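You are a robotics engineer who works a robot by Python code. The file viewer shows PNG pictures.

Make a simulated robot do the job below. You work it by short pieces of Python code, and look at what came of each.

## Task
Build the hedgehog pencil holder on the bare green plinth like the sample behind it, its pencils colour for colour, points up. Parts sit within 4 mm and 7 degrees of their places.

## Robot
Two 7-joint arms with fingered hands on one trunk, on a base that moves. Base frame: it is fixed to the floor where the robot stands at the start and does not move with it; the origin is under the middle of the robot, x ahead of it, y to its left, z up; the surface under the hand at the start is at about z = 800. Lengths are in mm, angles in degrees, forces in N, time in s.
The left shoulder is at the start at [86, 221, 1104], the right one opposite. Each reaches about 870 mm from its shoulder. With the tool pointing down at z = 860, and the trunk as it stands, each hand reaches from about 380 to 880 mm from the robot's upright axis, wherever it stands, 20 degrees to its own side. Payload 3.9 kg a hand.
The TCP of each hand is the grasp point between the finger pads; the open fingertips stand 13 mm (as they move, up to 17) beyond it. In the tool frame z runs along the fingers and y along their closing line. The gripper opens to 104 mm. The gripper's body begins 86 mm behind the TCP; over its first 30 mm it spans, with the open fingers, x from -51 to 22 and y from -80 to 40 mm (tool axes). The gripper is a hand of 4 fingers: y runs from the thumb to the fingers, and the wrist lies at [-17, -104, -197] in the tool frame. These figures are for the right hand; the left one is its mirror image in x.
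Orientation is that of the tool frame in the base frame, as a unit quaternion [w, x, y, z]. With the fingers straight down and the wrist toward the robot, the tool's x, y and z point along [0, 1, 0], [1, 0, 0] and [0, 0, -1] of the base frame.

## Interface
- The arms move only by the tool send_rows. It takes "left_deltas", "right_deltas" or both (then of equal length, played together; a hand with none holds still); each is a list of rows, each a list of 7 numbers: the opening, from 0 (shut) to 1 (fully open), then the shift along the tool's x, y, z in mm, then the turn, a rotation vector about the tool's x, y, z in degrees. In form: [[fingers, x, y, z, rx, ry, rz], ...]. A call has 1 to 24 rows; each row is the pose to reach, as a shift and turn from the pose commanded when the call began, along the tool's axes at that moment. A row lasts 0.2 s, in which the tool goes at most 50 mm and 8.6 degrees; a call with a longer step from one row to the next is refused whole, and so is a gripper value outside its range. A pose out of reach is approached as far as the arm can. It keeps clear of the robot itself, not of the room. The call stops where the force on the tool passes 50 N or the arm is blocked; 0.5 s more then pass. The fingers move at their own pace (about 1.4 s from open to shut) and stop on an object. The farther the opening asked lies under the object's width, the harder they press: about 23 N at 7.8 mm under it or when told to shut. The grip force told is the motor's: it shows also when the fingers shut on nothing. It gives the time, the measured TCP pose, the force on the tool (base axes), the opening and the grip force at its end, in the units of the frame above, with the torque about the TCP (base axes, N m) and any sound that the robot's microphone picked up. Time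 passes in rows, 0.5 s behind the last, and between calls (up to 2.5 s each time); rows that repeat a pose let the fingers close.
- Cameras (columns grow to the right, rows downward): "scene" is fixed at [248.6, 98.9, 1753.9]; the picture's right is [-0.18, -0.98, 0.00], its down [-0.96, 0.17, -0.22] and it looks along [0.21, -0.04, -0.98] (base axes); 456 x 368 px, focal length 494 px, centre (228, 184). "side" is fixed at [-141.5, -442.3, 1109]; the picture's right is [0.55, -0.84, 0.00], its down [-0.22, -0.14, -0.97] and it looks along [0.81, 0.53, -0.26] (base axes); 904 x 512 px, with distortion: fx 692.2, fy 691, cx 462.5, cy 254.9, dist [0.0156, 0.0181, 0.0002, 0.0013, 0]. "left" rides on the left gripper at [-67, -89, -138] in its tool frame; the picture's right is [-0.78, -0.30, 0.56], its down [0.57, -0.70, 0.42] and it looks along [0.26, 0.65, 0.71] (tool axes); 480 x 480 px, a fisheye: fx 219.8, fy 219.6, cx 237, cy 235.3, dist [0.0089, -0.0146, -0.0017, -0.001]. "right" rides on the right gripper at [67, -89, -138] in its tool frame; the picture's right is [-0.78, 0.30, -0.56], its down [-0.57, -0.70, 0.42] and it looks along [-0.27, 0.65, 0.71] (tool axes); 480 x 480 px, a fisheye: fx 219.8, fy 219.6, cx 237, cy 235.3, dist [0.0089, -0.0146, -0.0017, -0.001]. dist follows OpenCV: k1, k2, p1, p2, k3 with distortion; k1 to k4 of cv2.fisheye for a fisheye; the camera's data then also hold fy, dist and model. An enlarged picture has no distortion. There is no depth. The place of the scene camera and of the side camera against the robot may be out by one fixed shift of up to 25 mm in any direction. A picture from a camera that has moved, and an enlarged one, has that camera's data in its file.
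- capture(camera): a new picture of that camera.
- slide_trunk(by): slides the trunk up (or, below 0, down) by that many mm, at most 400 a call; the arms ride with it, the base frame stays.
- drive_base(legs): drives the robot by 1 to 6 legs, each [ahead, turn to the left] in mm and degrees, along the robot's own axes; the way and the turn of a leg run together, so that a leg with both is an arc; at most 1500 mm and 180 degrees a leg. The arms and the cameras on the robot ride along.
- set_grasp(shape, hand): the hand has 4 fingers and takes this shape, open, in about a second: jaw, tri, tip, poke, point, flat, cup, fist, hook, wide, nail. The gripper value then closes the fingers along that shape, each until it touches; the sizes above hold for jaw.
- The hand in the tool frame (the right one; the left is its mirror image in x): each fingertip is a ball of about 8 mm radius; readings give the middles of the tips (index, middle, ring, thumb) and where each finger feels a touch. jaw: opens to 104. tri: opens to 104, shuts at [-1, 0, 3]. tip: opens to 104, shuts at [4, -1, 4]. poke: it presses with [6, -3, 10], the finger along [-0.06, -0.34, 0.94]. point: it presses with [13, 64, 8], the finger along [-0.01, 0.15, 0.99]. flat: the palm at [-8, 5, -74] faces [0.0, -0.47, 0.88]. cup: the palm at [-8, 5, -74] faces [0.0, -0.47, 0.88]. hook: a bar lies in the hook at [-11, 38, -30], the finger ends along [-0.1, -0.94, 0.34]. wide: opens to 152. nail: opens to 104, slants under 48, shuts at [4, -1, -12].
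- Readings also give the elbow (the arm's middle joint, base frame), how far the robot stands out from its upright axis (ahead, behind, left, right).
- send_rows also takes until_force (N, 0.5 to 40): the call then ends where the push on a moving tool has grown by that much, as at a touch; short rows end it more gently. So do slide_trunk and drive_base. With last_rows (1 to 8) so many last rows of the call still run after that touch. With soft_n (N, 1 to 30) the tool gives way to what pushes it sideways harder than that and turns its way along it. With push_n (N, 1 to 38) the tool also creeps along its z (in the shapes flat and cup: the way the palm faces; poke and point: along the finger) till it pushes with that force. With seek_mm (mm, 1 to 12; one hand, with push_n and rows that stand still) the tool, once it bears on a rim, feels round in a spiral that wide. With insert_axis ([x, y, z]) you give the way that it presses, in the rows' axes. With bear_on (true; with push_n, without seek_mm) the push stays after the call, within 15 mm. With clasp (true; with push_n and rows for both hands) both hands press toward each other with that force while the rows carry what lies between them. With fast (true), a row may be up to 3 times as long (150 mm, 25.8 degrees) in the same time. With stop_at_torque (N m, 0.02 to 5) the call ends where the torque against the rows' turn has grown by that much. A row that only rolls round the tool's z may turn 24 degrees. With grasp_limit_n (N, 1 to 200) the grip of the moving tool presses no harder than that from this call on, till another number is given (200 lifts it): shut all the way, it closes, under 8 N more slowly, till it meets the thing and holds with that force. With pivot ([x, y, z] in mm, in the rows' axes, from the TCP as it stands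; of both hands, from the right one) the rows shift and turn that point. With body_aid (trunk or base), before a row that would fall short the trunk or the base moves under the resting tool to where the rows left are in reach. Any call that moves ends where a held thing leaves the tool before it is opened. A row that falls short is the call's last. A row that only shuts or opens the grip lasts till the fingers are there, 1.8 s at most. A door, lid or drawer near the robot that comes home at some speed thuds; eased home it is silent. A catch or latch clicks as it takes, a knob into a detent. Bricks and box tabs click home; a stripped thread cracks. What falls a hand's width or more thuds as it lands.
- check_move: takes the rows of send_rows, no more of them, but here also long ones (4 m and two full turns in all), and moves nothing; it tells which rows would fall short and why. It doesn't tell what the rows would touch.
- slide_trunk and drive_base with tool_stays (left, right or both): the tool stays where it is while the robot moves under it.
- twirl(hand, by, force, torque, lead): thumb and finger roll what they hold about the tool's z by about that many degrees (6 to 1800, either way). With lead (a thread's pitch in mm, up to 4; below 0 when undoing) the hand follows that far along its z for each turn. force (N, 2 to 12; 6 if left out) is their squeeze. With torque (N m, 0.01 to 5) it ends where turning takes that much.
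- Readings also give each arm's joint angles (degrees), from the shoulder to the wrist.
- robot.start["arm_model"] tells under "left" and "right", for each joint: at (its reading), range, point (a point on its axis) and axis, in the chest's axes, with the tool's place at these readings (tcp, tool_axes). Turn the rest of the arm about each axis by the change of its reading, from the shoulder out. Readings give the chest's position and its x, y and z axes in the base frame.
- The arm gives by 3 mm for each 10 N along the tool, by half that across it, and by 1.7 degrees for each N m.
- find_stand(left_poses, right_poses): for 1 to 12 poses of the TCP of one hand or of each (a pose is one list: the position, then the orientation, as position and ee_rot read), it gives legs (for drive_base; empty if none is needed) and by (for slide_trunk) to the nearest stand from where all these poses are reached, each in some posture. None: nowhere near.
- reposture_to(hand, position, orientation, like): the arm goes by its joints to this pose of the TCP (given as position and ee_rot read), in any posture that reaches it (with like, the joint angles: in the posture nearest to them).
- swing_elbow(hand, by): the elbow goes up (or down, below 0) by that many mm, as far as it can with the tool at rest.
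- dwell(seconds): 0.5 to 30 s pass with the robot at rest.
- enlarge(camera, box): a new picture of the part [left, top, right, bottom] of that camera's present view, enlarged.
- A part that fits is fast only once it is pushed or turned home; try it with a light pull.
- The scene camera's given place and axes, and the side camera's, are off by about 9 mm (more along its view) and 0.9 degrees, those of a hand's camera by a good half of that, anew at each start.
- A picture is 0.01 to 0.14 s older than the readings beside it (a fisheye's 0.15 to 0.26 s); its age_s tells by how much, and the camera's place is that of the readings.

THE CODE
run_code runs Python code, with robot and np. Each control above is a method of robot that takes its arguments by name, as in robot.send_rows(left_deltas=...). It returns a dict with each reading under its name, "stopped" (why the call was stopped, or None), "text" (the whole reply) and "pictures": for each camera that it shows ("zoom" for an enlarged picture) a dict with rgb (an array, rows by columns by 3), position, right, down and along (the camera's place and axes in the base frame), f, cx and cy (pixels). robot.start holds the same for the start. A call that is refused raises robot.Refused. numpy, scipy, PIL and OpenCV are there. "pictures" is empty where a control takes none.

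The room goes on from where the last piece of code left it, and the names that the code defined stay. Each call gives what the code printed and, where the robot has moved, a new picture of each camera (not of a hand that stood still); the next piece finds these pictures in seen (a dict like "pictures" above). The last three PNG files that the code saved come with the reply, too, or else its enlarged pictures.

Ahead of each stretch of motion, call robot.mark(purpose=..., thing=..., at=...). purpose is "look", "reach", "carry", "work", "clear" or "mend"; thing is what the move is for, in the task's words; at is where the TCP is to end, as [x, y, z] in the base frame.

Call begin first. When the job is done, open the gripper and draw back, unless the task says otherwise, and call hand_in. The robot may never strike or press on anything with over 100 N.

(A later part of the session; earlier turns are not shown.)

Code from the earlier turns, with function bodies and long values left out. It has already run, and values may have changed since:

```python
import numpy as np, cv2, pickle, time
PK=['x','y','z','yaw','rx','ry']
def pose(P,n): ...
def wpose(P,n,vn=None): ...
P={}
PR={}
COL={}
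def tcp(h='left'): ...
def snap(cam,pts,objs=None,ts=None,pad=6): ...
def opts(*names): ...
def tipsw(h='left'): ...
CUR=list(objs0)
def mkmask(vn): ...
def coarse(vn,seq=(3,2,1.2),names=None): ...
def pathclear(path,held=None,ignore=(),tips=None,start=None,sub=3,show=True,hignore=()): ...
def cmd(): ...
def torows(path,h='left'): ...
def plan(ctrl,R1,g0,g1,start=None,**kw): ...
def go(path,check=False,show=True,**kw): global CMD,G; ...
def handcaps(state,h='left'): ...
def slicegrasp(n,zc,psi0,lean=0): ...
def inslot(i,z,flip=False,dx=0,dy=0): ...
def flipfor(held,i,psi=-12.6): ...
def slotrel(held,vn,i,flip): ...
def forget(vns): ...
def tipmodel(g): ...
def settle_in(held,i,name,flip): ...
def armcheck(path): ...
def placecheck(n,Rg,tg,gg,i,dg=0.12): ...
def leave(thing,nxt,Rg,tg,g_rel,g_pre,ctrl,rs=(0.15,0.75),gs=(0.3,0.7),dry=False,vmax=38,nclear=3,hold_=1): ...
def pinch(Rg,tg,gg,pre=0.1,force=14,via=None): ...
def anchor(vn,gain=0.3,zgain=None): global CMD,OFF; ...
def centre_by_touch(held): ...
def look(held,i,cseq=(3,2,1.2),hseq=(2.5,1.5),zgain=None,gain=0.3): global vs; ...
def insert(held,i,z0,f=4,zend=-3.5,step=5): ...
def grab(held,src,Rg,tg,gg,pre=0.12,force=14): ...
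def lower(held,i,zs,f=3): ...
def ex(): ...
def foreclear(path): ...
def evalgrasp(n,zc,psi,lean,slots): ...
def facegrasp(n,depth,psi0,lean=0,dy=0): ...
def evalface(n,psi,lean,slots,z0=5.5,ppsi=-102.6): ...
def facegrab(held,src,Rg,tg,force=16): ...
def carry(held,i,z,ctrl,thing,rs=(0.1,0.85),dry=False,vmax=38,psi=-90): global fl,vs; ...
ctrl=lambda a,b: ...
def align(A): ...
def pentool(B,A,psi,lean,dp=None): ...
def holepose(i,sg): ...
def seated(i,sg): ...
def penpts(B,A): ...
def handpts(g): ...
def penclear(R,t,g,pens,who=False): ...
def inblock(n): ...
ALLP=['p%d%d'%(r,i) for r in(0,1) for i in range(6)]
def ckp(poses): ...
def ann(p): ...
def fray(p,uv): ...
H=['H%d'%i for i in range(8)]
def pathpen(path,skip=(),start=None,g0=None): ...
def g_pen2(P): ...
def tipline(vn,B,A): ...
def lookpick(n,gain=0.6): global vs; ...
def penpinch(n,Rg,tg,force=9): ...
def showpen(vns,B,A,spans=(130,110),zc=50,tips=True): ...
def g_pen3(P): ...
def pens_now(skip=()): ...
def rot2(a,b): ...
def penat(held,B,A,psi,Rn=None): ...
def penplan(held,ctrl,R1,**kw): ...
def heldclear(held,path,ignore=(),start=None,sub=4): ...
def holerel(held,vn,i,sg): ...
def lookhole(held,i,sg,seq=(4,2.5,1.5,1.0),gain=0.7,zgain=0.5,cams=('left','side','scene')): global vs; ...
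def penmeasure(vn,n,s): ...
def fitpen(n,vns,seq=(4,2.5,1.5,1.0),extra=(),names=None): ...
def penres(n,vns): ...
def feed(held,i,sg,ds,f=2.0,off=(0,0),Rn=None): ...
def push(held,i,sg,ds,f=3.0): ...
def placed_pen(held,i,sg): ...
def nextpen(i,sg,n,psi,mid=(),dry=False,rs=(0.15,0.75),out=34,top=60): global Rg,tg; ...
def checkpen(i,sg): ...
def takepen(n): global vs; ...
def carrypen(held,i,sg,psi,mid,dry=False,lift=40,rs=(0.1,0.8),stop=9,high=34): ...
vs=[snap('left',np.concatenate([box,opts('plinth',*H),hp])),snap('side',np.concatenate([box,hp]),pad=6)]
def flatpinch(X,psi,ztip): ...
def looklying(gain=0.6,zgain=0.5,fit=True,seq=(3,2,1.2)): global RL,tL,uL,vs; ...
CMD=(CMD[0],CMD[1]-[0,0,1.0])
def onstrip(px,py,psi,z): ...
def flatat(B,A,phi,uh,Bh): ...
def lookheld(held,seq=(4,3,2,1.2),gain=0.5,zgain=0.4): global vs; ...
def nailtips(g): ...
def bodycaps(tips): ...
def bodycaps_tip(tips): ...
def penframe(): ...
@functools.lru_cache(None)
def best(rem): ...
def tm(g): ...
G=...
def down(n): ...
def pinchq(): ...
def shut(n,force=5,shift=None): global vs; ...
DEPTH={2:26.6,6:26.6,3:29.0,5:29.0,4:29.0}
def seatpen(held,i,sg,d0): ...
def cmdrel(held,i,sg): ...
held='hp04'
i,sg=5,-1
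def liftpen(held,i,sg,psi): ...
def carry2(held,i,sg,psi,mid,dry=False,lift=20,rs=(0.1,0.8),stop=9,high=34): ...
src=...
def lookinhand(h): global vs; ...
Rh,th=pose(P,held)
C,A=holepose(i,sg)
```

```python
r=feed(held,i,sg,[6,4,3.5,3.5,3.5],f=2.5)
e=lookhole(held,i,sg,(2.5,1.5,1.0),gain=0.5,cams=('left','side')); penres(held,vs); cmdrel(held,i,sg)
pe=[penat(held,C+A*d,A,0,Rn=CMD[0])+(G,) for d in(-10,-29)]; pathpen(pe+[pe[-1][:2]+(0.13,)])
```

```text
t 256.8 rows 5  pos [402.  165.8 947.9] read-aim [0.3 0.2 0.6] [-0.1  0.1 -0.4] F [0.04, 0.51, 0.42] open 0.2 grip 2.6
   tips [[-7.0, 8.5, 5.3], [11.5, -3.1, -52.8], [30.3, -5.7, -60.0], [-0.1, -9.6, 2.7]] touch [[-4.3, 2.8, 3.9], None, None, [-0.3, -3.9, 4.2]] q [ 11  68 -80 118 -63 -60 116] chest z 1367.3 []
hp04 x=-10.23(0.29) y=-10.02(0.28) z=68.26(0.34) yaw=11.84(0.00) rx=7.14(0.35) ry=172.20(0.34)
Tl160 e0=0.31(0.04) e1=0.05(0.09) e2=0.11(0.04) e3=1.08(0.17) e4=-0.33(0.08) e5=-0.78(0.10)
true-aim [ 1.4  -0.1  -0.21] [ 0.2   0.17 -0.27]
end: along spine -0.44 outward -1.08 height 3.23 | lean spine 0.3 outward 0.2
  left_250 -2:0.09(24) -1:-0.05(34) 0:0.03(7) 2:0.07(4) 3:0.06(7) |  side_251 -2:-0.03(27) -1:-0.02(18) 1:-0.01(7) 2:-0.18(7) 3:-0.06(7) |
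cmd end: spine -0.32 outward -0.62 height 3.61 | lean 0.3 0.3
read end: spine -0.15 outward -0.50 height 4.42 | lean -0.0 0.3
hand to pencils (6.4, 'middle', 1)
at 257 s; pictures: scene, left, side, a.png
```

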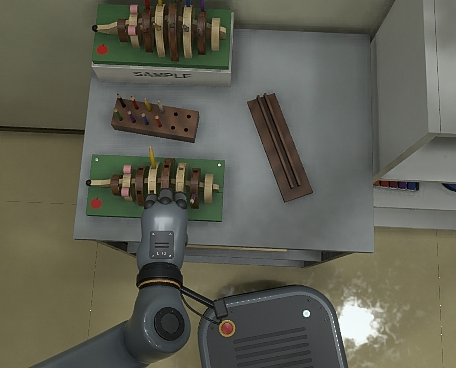

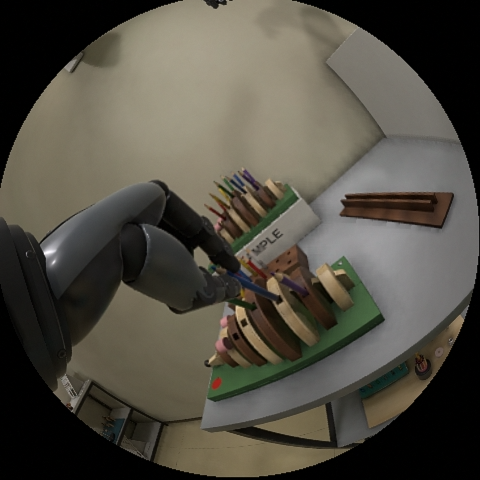

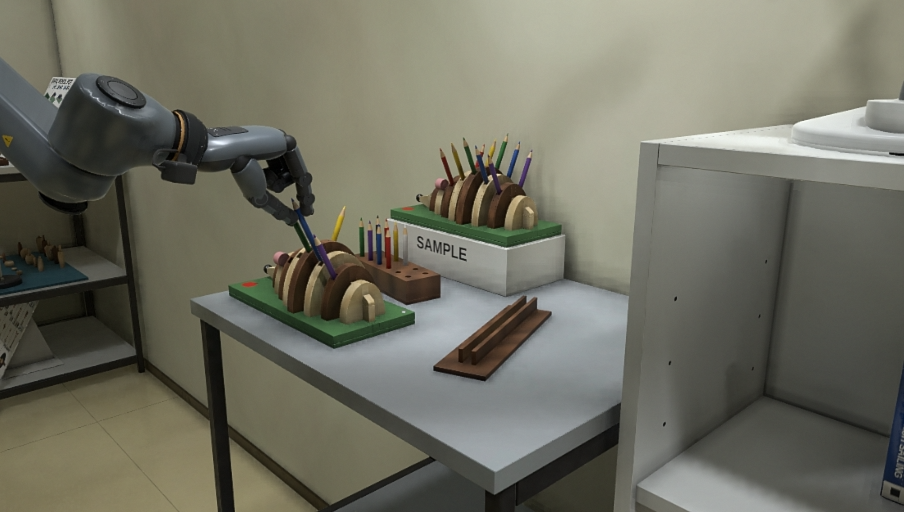

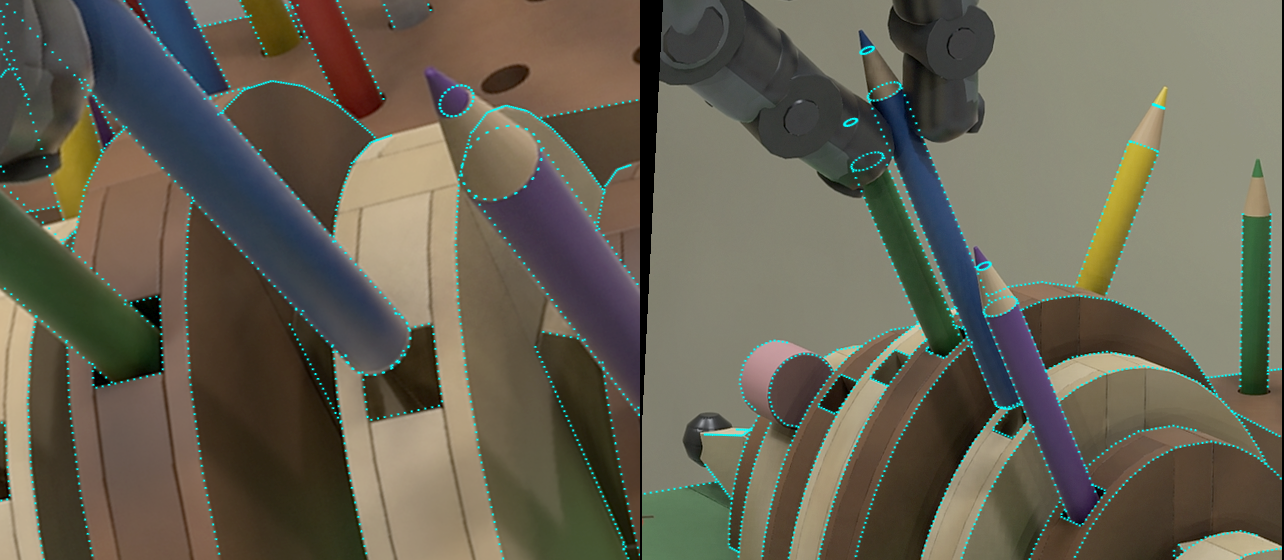

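```python
ok=seatpen(held,i,sg,3.5); print(ok); cmdrel(held,i,sg)
```

```text
t 258.0 rows 5  pos [405.1 164.2 939. ] read-aim [-0.3 -0.7 -0.7] [-0.  -0.3 -0.1] F [0.6, -1.1, 0.3] open 0.2 grip 3.5
   tips [[-7.0, 8.5, 5.3], [11.5, -3.1, -52.8], [30.3, -5.7, -60.0], [-0.1, -9.6, 2.7]] touch [[-2.9, 2.2, 4.4], None, None, [-1.1, -2.9, 3.8]] q [ 12  67 -82 115 -63 -60 118] chest z 1367.8 []
hp04 x=-10.33(0.51) y=-10.47(0.50) z=69.91(0.43) yaw=11.84(0.00) rx=7.31(0.51) ry=172.23(0.69)
Tl162 e0=0.24(0.04) e1=0.11(0.10) e2=0.15(0.04) e3=0.40(0.17) e4=0.22(0.08) e5=1.33(0.10)
true-aim [ 0.11 -0.51  0.63] [ 0.23 -0.2   0.01]
end: along spine 0.10 outward -0.34 height -5.69 | lean spine 0.3 outward 0.1
  left_252 -2:0.06(21) -1:-0.06(30) 2:0.28(2) 3:0.79(1) |  side_253 -2:-0.06(27) -1:-0.05(13) 2:-0.10(6) 3:0.02(7) |
t 259.8 rows 7  pos [412.4 163.2 919.7] read-aim [-2.   0.1  0.1] [-0.1 -0.2 -0.1] F [1.0, 0.2, -0.9] open 0.2 grip 2.9
   tips [[-7.0, 8.5, 5.3], [11.5, -3.1, -52.8], [30.3, -5.7, -60.0], [-0.1, -9.6, 2.7]] touch [[-4.3, 2.3, 4.3], None, None, [-2.3, -2.7, 3.9]] q [ 12  64 -82 110 -64 -59 119] chest z 1367.8 []
True
cmd end: spine -0.24 outward -0.00 height -28.30 | lean 0.2 0.0
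read end: spine 0.20 outward 1.43 height -27.38 | lean 0.1 0.2
at 260 s; pictures: scene, left, side, a.png
```

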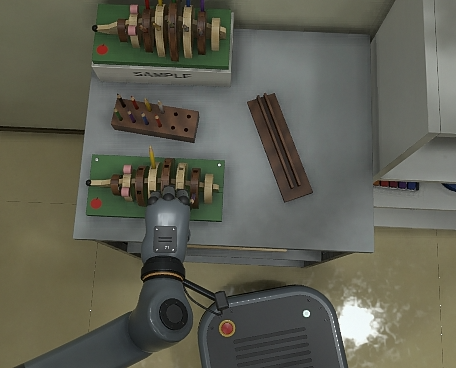

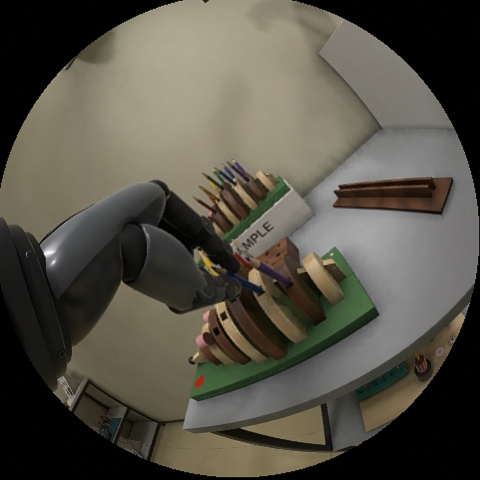

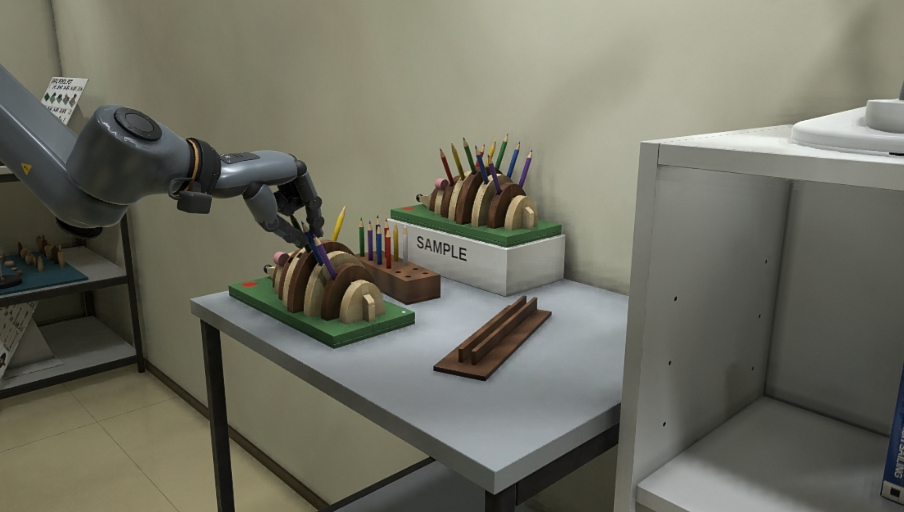

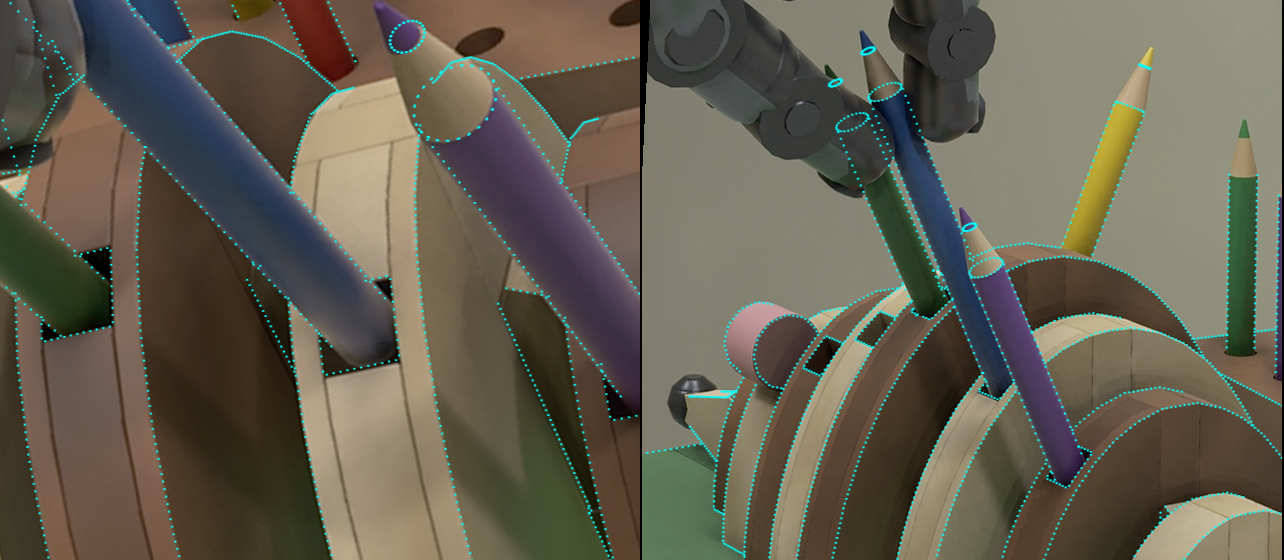

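```python
print(placed_pen(held,i,sg))
nextpen(5,-1,'p03',-70,mid=[[470,165,1000]],dry=True,out=50)
```

```text
Q5n
hand to pencils (8.1, 'middle', 0)
hand to pencils (6.4, 'thumbtip', 0)
clearance: thumbtip-H4 26.9 (row 0), thumbtip-block 41.8 (row 14), ringbase-splinth 75.2 (row 14), thumbtip-table 75.5 (row 14), ringbase-x_p3n 75.8 (row 11), ringbase-x_s4 76.2 (row 14)
rows 16 every row is in reach

[[414, 163, 920], [411, 164, 928], [404, 165, 943], [401, 166, 959], [420, 167, 982], [451, 168, 988], [476, 168, 987], [499, 170, 984], [523, 172, 978], [553, 175, 965], [578, 178, 941], [583, 179, 917], [584, 179, 904], [584, 179, 895], [584, 179, 890], [584, 179, 890]]
at 260 s; pictures: scene, side
```

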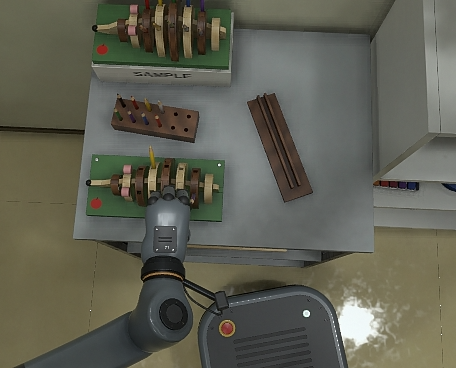

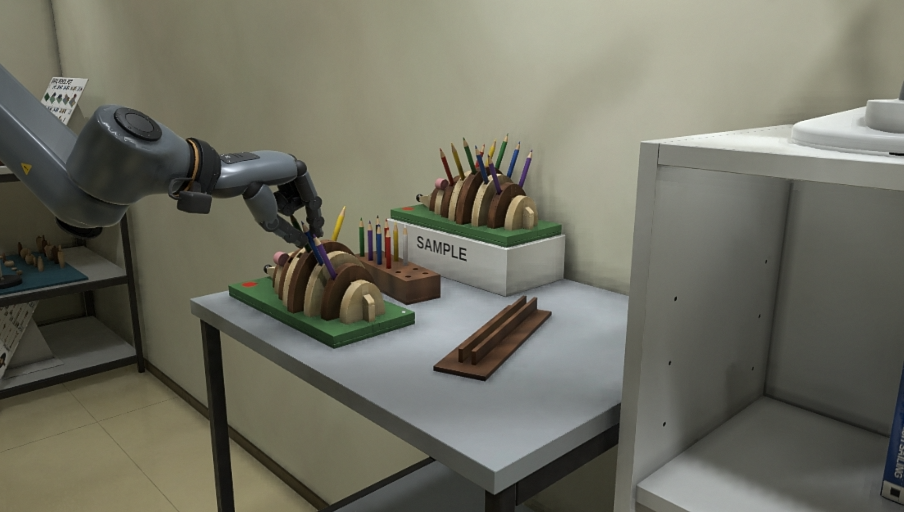

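```python
nextpen(5,-1,'p03',-70,mid=[[470,165,1000]],out=50)
```

```text
hand to pencils (8.1, 'middle', 0)
hand to pencils (6.4, 'thumbtip', 0)
clearance: thumbtip-H4 26.9 (row 0), thumbtip-block 41.8 (row 14), ringbase-splinth 75.2 (row 14), thumbtip-table 75.5 (row 14), ringbase-x_p3n 75.8 (row 11), ringbase-x_s4 76.2 (row 14)
rows 16 every row is in reach

t 264.7 rows 13  pos [583.  178.2 890.7] read-aim [-0.6 -0.5  0.6] [-0.3 -0.   0. ] F [-0.1, 0.8, -0.2] open 13.6 grip 0.2
   tips [[-7.5, 13.9, 4.7], [10.9, -3.7, -46.5], [30.0, -7.3, -54.0], [0.5, -15.6, 3.6]] touch None q [ 49  59 -94  85  -4  -4  69] chest z 1368.4 []
Tl164 e0=0.05(0.03) e1=-0.00(0.03) e2=-0.07(0.01) e3=-0.33(0.05) e4=0.71(0.04) e5=-1.96(0.06)
true-aim [-0.98  0.21 -1.35] [-0.28 -0.05 -0.05]
pinch middle - pencil axis: across 0.31 along -0.55 | below tip 11.9 | tip gap 30.6
end: along spine 0.05 outward 1.03 height -29.11 | lean spine 0.3 outward -0.1
  side_256 -2:-0.03(24) -1:-0.09(11) 2:-0.07(8) 3:0.05(8) |  scene_257 2:-0.06(8) 3:0.11(8) |
at 265 s; pictures: scene, left, side, a.png, b.png
```

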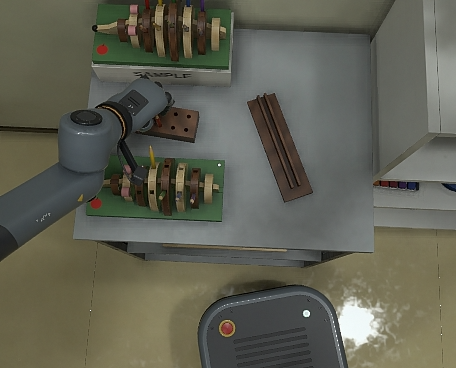

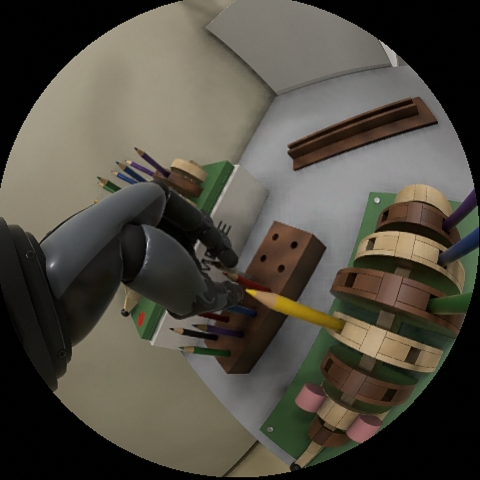

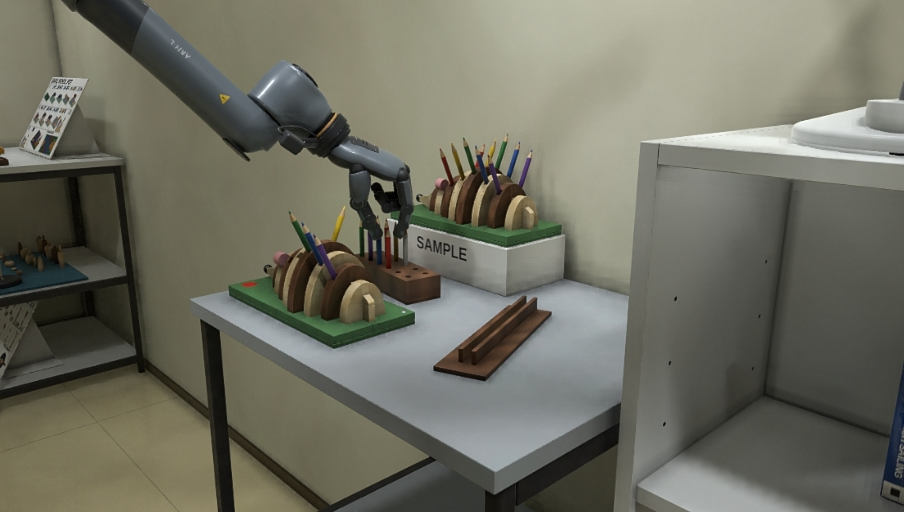

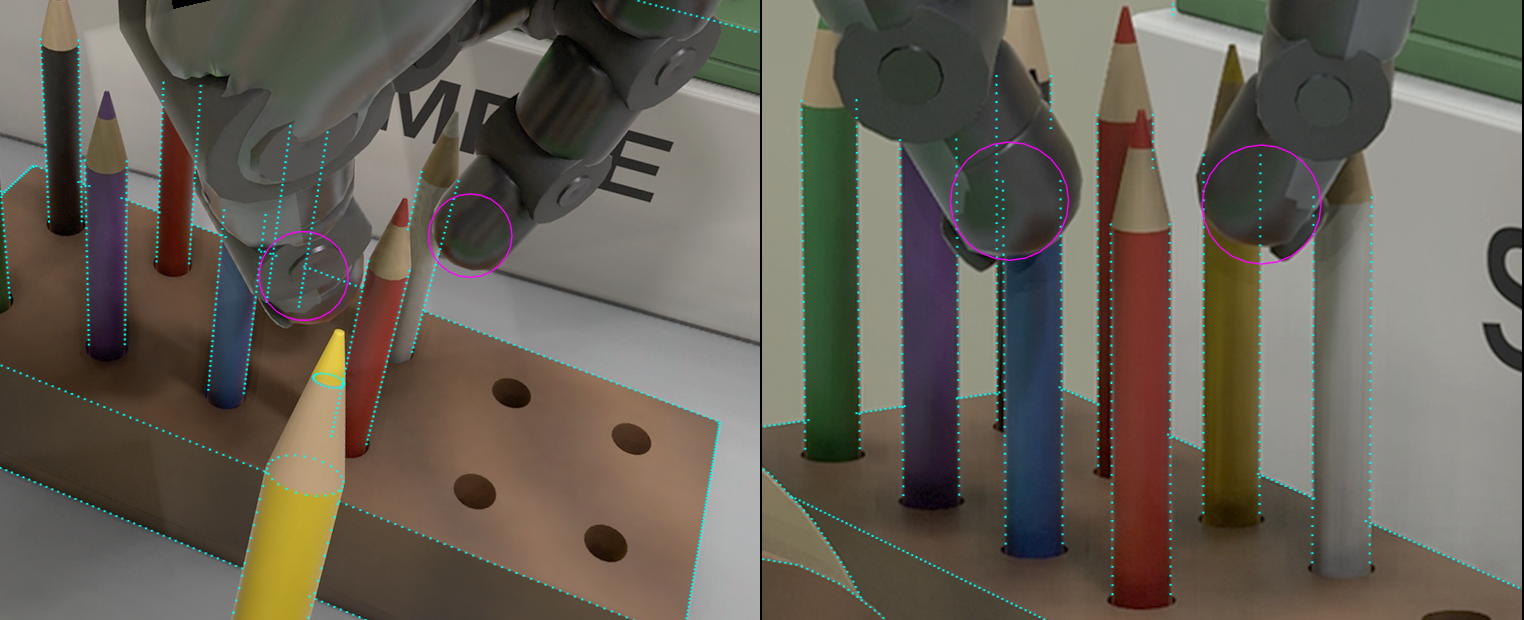

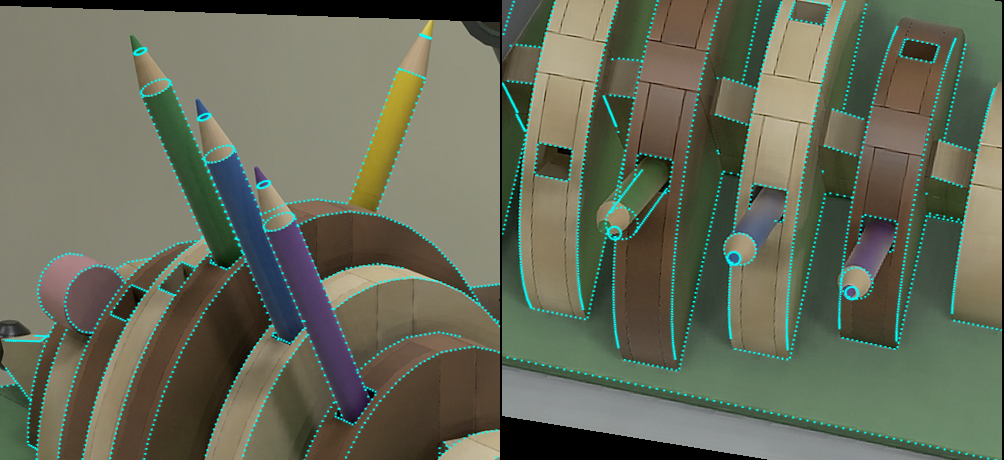

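```python
down('p03')
```

```text
t 265.8 rows 5  pos [582.5 177.5 877.9] read-aim [-1.1 -1.2 -0.2] [-0.4  0.1 -0.2] F [0.04, 0.21, 0.1] open 13.6 grip 0.0
   tips [[-7.5, 13.9, 4.7], [10.9, -3.7, -46.5], [30.0, -7.3, -54.0], [0.5, -15.6, 3.6]] touch None q [ 47  57 -92  83  -4  -3  68] chest z 1368.4 []
Tl166 e0=0.10(0.03) e1=-0.14(0.03) e2=0.13(0.02) e3=0.67(0.05) e4=1.07(0.04) e5=0.14(0.06)
true-aim [-0.48 -0.12 -0.04] [-0.25 -0.09 -0.06]
pinch middle - pencil axis: across -0.02 along -0.07 | below tip 22.6 | tip gap 30.6
pencil in tool [-3.45 -0.72  3.55] wanted [-4.1  -0.7   3.49]
at 266 s; pictures: scene, left, side, a.png
```

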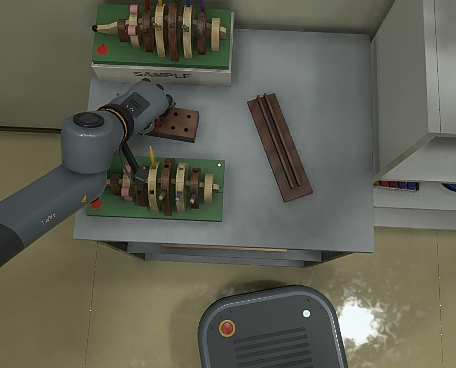

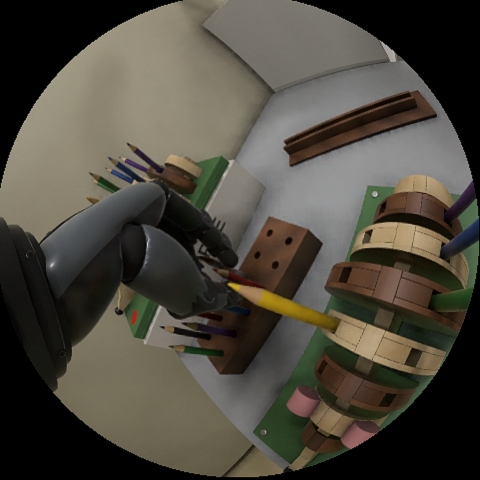

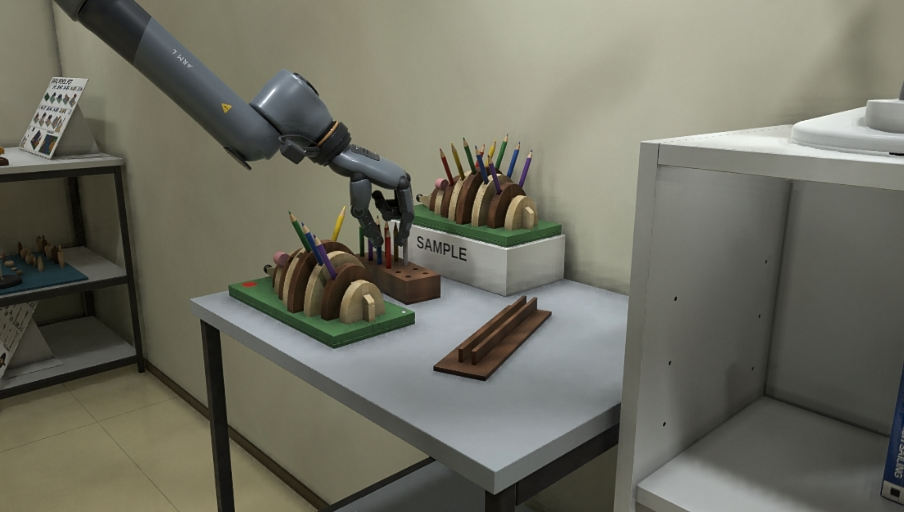

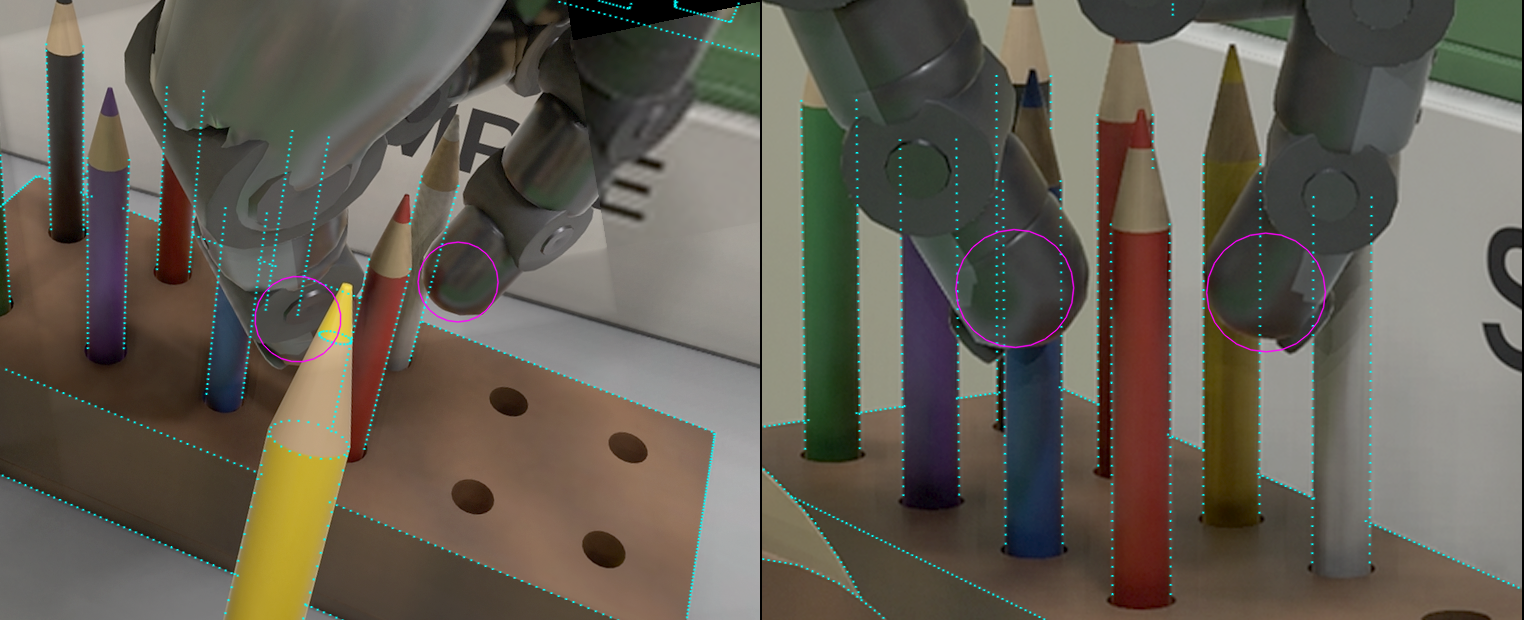

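```python
shut('p03'); held='hp03'; i,sg=2,-1
C,A=holepose(i,sg); carrypen(held,i,sg,-25,[[-2,4,102],[545,228,928],[480,240,925],C+A*52+[8,2,0]],dry=True)
```

```text
t 267.5 rows 3  pos [582.5 177.7 877.8] read-aim [-1.1 -1.  -0.3] [-0.4  0.1 -0.2] F [-0.14, 0.04, -0.04] open 4.9 grip 5.2
   tips [[-6.4, 8.8, 4.0], [10.9, -3.3, -54.4], [30.2, -6.1, -61.9], [1.1, -9.0, 2.2]] touch [[-4.6, 4.2, 1.7], None, None, [-2.5, -2.5, 2.7]] q [ 47  57 -92  83  -4  -3  68] chest z 1368.4 []
touch angles toward +x: index -1 thumb -6 mean -4 | gap 19.4
true-aim [-0.57  0.14 -0.68] [-0.25 -0.09 -0.04]
  left_260 -2:-0.56(2) -1:-0.20(20) 2:-0.01(5) 3:0.09(8) |  side_261 -2:0.13(18) -1:0.13(15) 2:0.05(6) 3:0.18(7) |
pencil in tool [-3.56  1.03  3.5 ]
lean [ 0.9 -0.5]
pencil to: H2 7.8 (row 12), block 14.9 (row 0), p02 16.4 (row 1), H3 20.2 (row 10), Q3f 34.8 (row 5)
hand to pencils (7.8, 'thumbtip', 0)
hand to pencils (33.1, 'index', 1)
clearance: indextip-H3 24.8 (row 19), thumbtip-block 32.2 (row 0), index-H4 57.6 (row 19), thumbtip-table 65.9 (row 0), ringbase-splinth 70.0 (row 0), ringbase-x_p3n 75.5 (row 3)
rows 18 every row is in reach

[[581, 176, 813], [581, 176, 826], [581, 176, 847], [580, 178, 861], [576, 184, 887], [567, 196, 909], [553, 209, 919], [538, 221, 924], [519, 230, 926], [498, 236, 925], [471, 238, 922], [442, 236, 913], [437, 233, 894], [441, 232, 884], [443, 231, 879], [444, 231, 876], [444, 231, 876], [444, 231, 876]]
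at 268 s; pictures: scene, left, side, a.png
```

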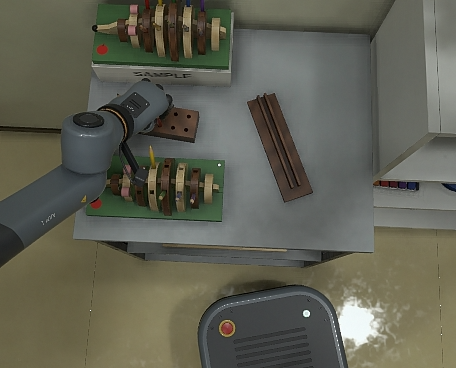

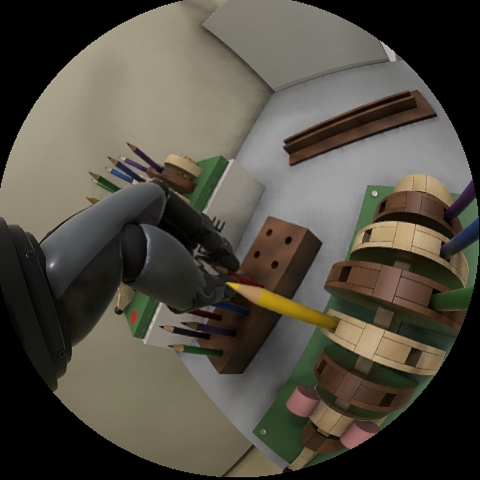

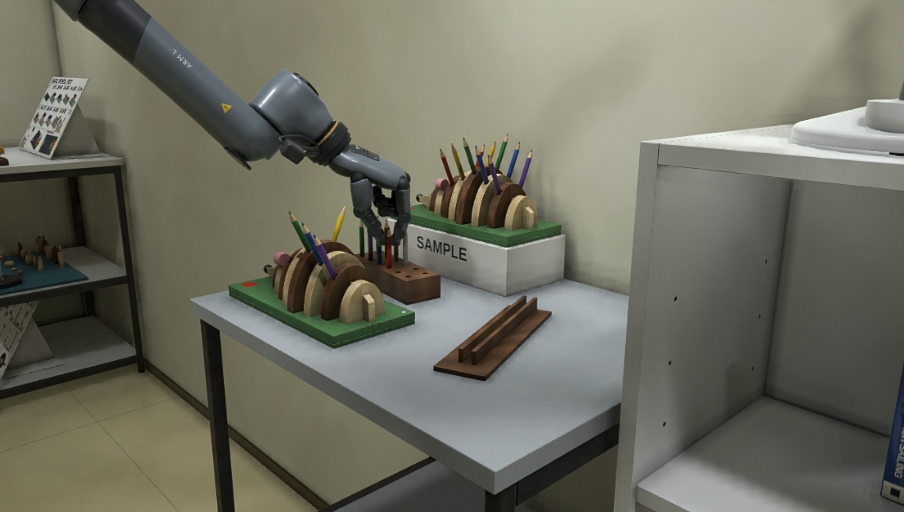

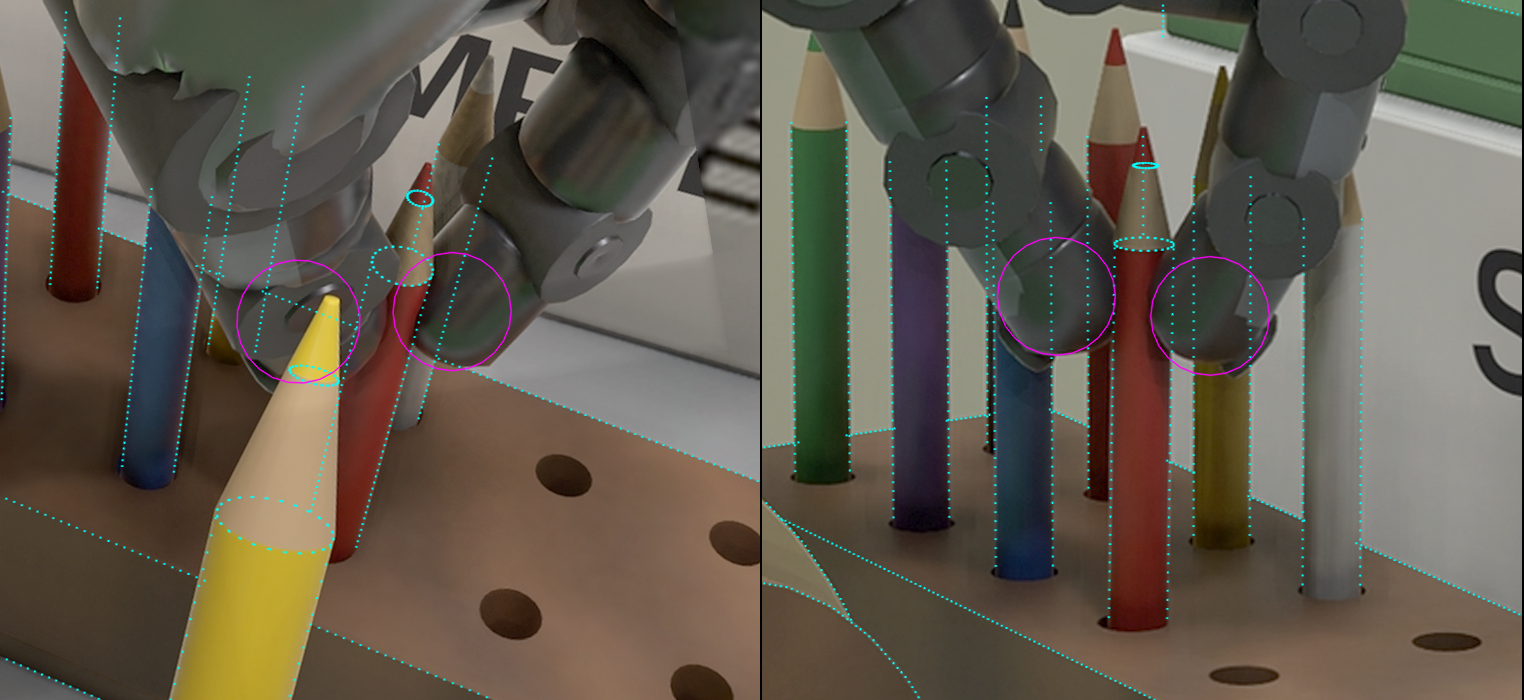

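```python
e=carrypen(held,i,sg,-33,[[-2,4,102],[545,228,928],[480,240,925],C+A*52+[8,2,0]]); cmdrel(held,i,sg)
```

```text
pencil to: H2 7.8 (row 11), block 15.0 (row 0), p02 16.5 (row 1), H3 20.3 (row 9), Q3f 34.3 (row 5)
hand to pencils (7.8, 'thumbtip', 0)
hand to pencils (30.0, 'index', 1)
clearance: indextip-H3 24.4 (row 18), thumbtip-block 32.2 (row 0), index-H4 50.1 (row 18), thumbtip-table 65.9 (row 0), ringbase-splinth 70.0 (row 0), ringbase-x_p3n 75.5 (row 3)
rows 17 every row is in reach

t 271.1 rows 17  pos [415.9 239.4 941.4] read-aim [ 0.5 -1.   1. ] [0. 0. 0.] F [0.04, -0.08, -0.32] open 4.9 grip 4.6
   tips [[-6.4, 8.8, 4.0], [11.1, -2.7, -56.8], [30.0, -6.0, -63.6], [1.1, -9.0, 2.2]] touch [[-5.1, 4.0, 3.2], None, None, [-1.8, -2.5, 3.5]] q [ -7  72 -58 114 -68 -47 121] chest z 1368.7 []
hp03 x=-12.94(0.29) y=-7.41(0.26) z=68.69(0.33) yaw=-27.97(0.00) rx=9.59(0.34) ry=176.50(0.31)
Tl168 e0=0.19(0.03) e1=0.01(0.08) e2=-0.29(0.03) e3=1.03(0.16) e4=-0.72(0.07) e5=-0.55(0.09)
true-aim [ 1.48 -1.68  0.42] [ 0.24  0.05 -0.27]
end: along spine 0.84 outward -2.06 height 9.03 | lean spine 0.9 outward 0.7
  left_262 -2:-0.09(27) -1:-0.07(34) 0:0.05(8) 2:0.14(5) 3:0.23(8) |  side_263 -2:0.09(32) -1:0.19(30) 1:0.13(8) 2:-0.34(8) 3:-0.26(8) |  scene_264 0:-1.53(1) |
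cmd end: spine 0.48 outward -1.52 height 9.06 | lean 0.9 0.7
read end: spine 0.42 outward -1.30 height 10.01 | lean 0.9 0.8
at 271 s; pictures: scene, left, side, a.png
```

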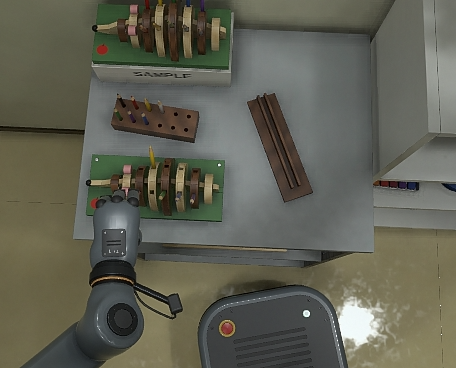

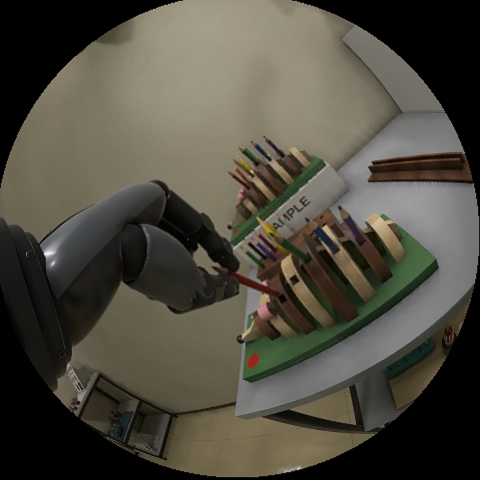

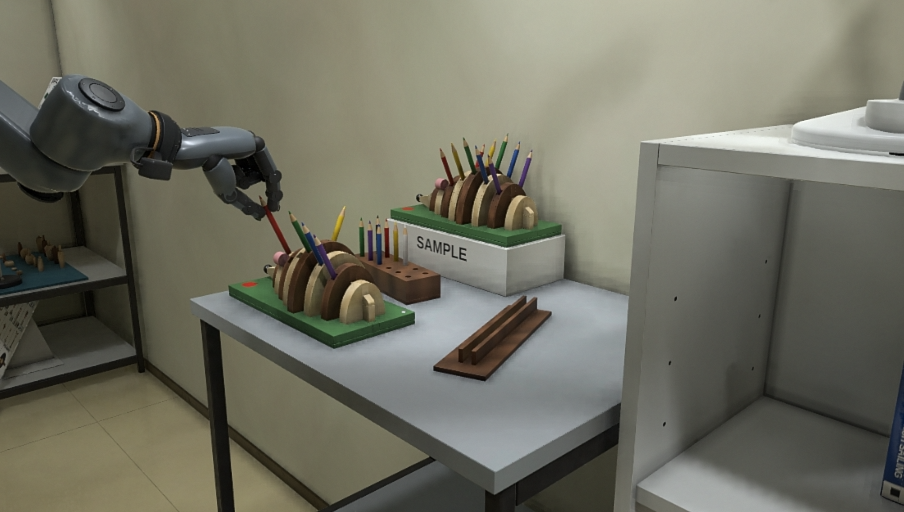

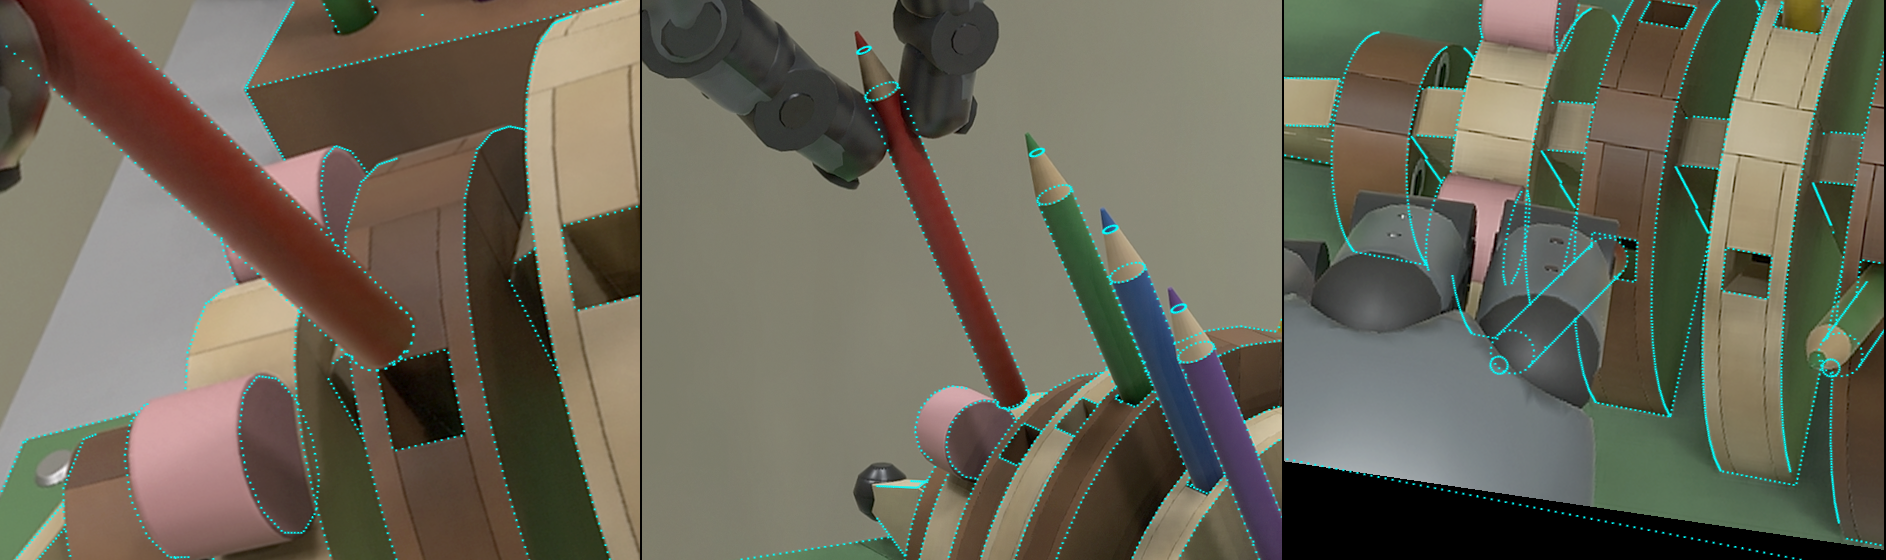

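```python
r=feed(held,i,sg,[7,4.5,3.7,3.7,3.7],f=2.5)
e=lookhole(held,i,sg,(2.5,1.5,1.0),gain=0.5,cams=('left','side')); penres(held,vs); cmdrel(held,i,sg)
```

```text
t 272.2 rows 5  pos [417.7 241.2 937.5] read-aim [-0.7  0.8  2. ] [-0.3  0.2  0.1] F [-0.06, -0.24, 0.18] open 4.9 grip 4.9
   tips [[-6.4, 8.8, 4.0], [11.1, -2.7, -56.8], [30.0, -6.0, -63.6], [1.1, -9.0, 2.2]] touch [[-6.1, 3.9, 3.5], None, None, [-1.4, -2.8, 3.1]] q [ -6  72 -58 113 -67 -45 122] chest z 1368.7 []
hp03 x=-13.04(0.32) y=-7.32(0.27) z=68.74(0.33) yaw=-27.97(0.00) rx=9.69(0.35) ry=176.34(0.32)
Tl169 e0=0.22(0.03) e1=0.07(0.08) e2=0.11(0.03) e3=0.97(0.15) e4=-1.11(0.06) e5=-1.00(0.09)
true-aim [ 0.27 -0.27  1.05] [-0.07  0.27  0.24]
end: along spine 0.28 outward -0.55 height 4.50 | lean spine -0.4 outward -0.3
  left_265 -2:-0.01(28) -1:-0.07(34) 0:0.00(6) 2:0.06(5) 3:0.15(8) |  side_266 -2:0.03(32) -1:0.13(30) 1:0.29(8) 2:-0.22(8) 3:-0.12(8) |
cmd end: spine 0.17 outward -0.34 height 4.09 | lean -0.4 -0.2
read end: spine -0.32 outward -0.01 height 5.91 | lean -0.6 -0.2
at 272 s; pictures: scene, left, side, a.png
```

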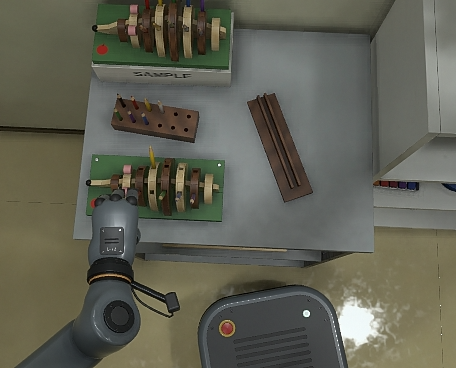

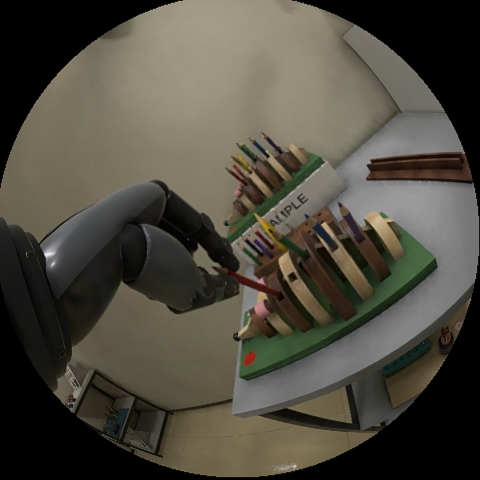

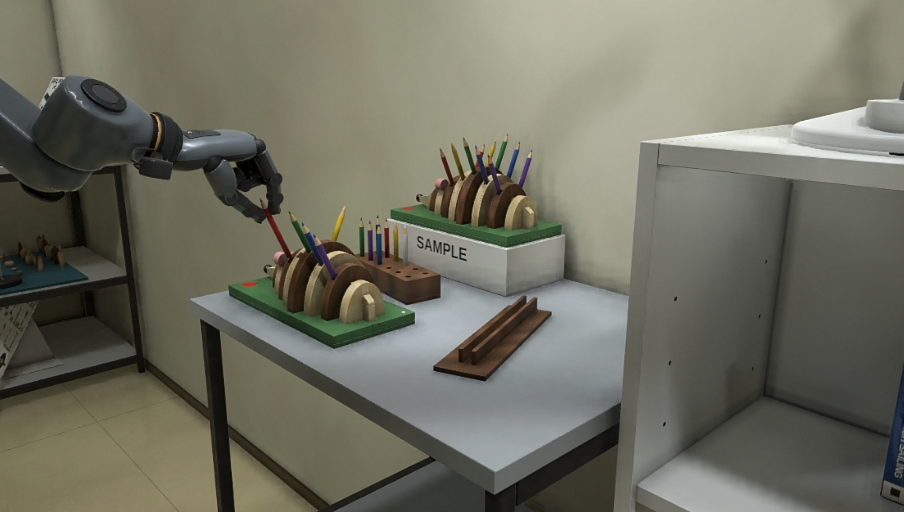

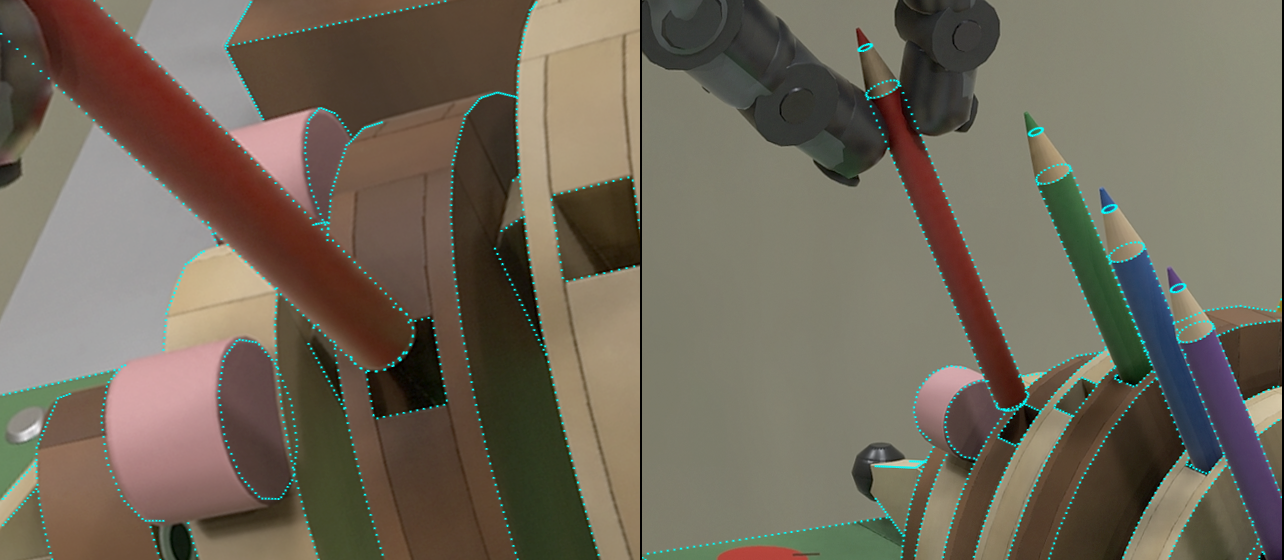

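```python
ok=seatpen(held,i,sg,4.1); print(ok); cmdrel(held,i,sg)
```

```text
t 273.6 rows 5  pos [420.5 240.2 929.2] read-aim [-0.9  0.9  1.3] [-0.2 -0.1 -0.1] F [0.5, 0.3, 0.6] open 4.9 grip 4.5
   tips [[-6.4, 8.8, 4.0], [11.1, -2.7, -56.8], [30.0, -6.0, -63.6], [1.1, -9.0, 2.2]] touch [[-4.9, 3.5, 3.0], None, None, [-1.8, -2.7, 2.9]] q [ -6  70 -58 111 -69 -45 122] chest z 1368.7 []
hp03 x=-12.97(0.50) y=-7.17(0.44) z=68.55(0.38) yaw=-27.97(0.00) rx=9.58(0.59) ry=176.33(0.38)
Tl171 e0=0.24(0.03) e1=-0.05(0.09) e2=0.13(0.03) e3=1.21(0.15) e4=-0.56(0.06) e5=-1.97(0.09)
true-aim [ 0.33  0.32 -0.69] [ 0.08 -0.18 -0.01]
end: along spine -0.55 outward -0.24 height -4.99 | lean spine 0.2 outward 0.3
  left_267 -2:0.02(26) -1:0.01(33) 2:-0.10(5) 3:-0.01(8) |  side_268 -2:-0.06(30) -1:0.03(28) 2:0.01(8) 3:0.12(8) |
t 275.2 rows 7  pos [429.6 238.2 909.1] read-aim [-0.4  0.7  0.9] [-0.2 -0.  -0.1] F [-0.5, -0.5, 0.2] open 4.9 grip 5.1
   tips [[-6.4, 8.8, 4.0], [11.1, -2.7, -56.8], [30.0, -6.0, -63.6], [1.1, -9.0, 2.2]] touch [[-4.8, 4.5, 3.0], None, None, [-2.3, -2.6, 2.4]] q [ -4  67 -59 106 -70 -44 124] chest z 1368.7 []
True
cmd end: spine -0.12 outward -0.23 height -25.90 | lean 0.1 0.2
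read end: spine -0.48 outward -0.21 height -24.80 | lean -0.1 0.3
at 275 s; pictures: scene, left, side, a.png
```

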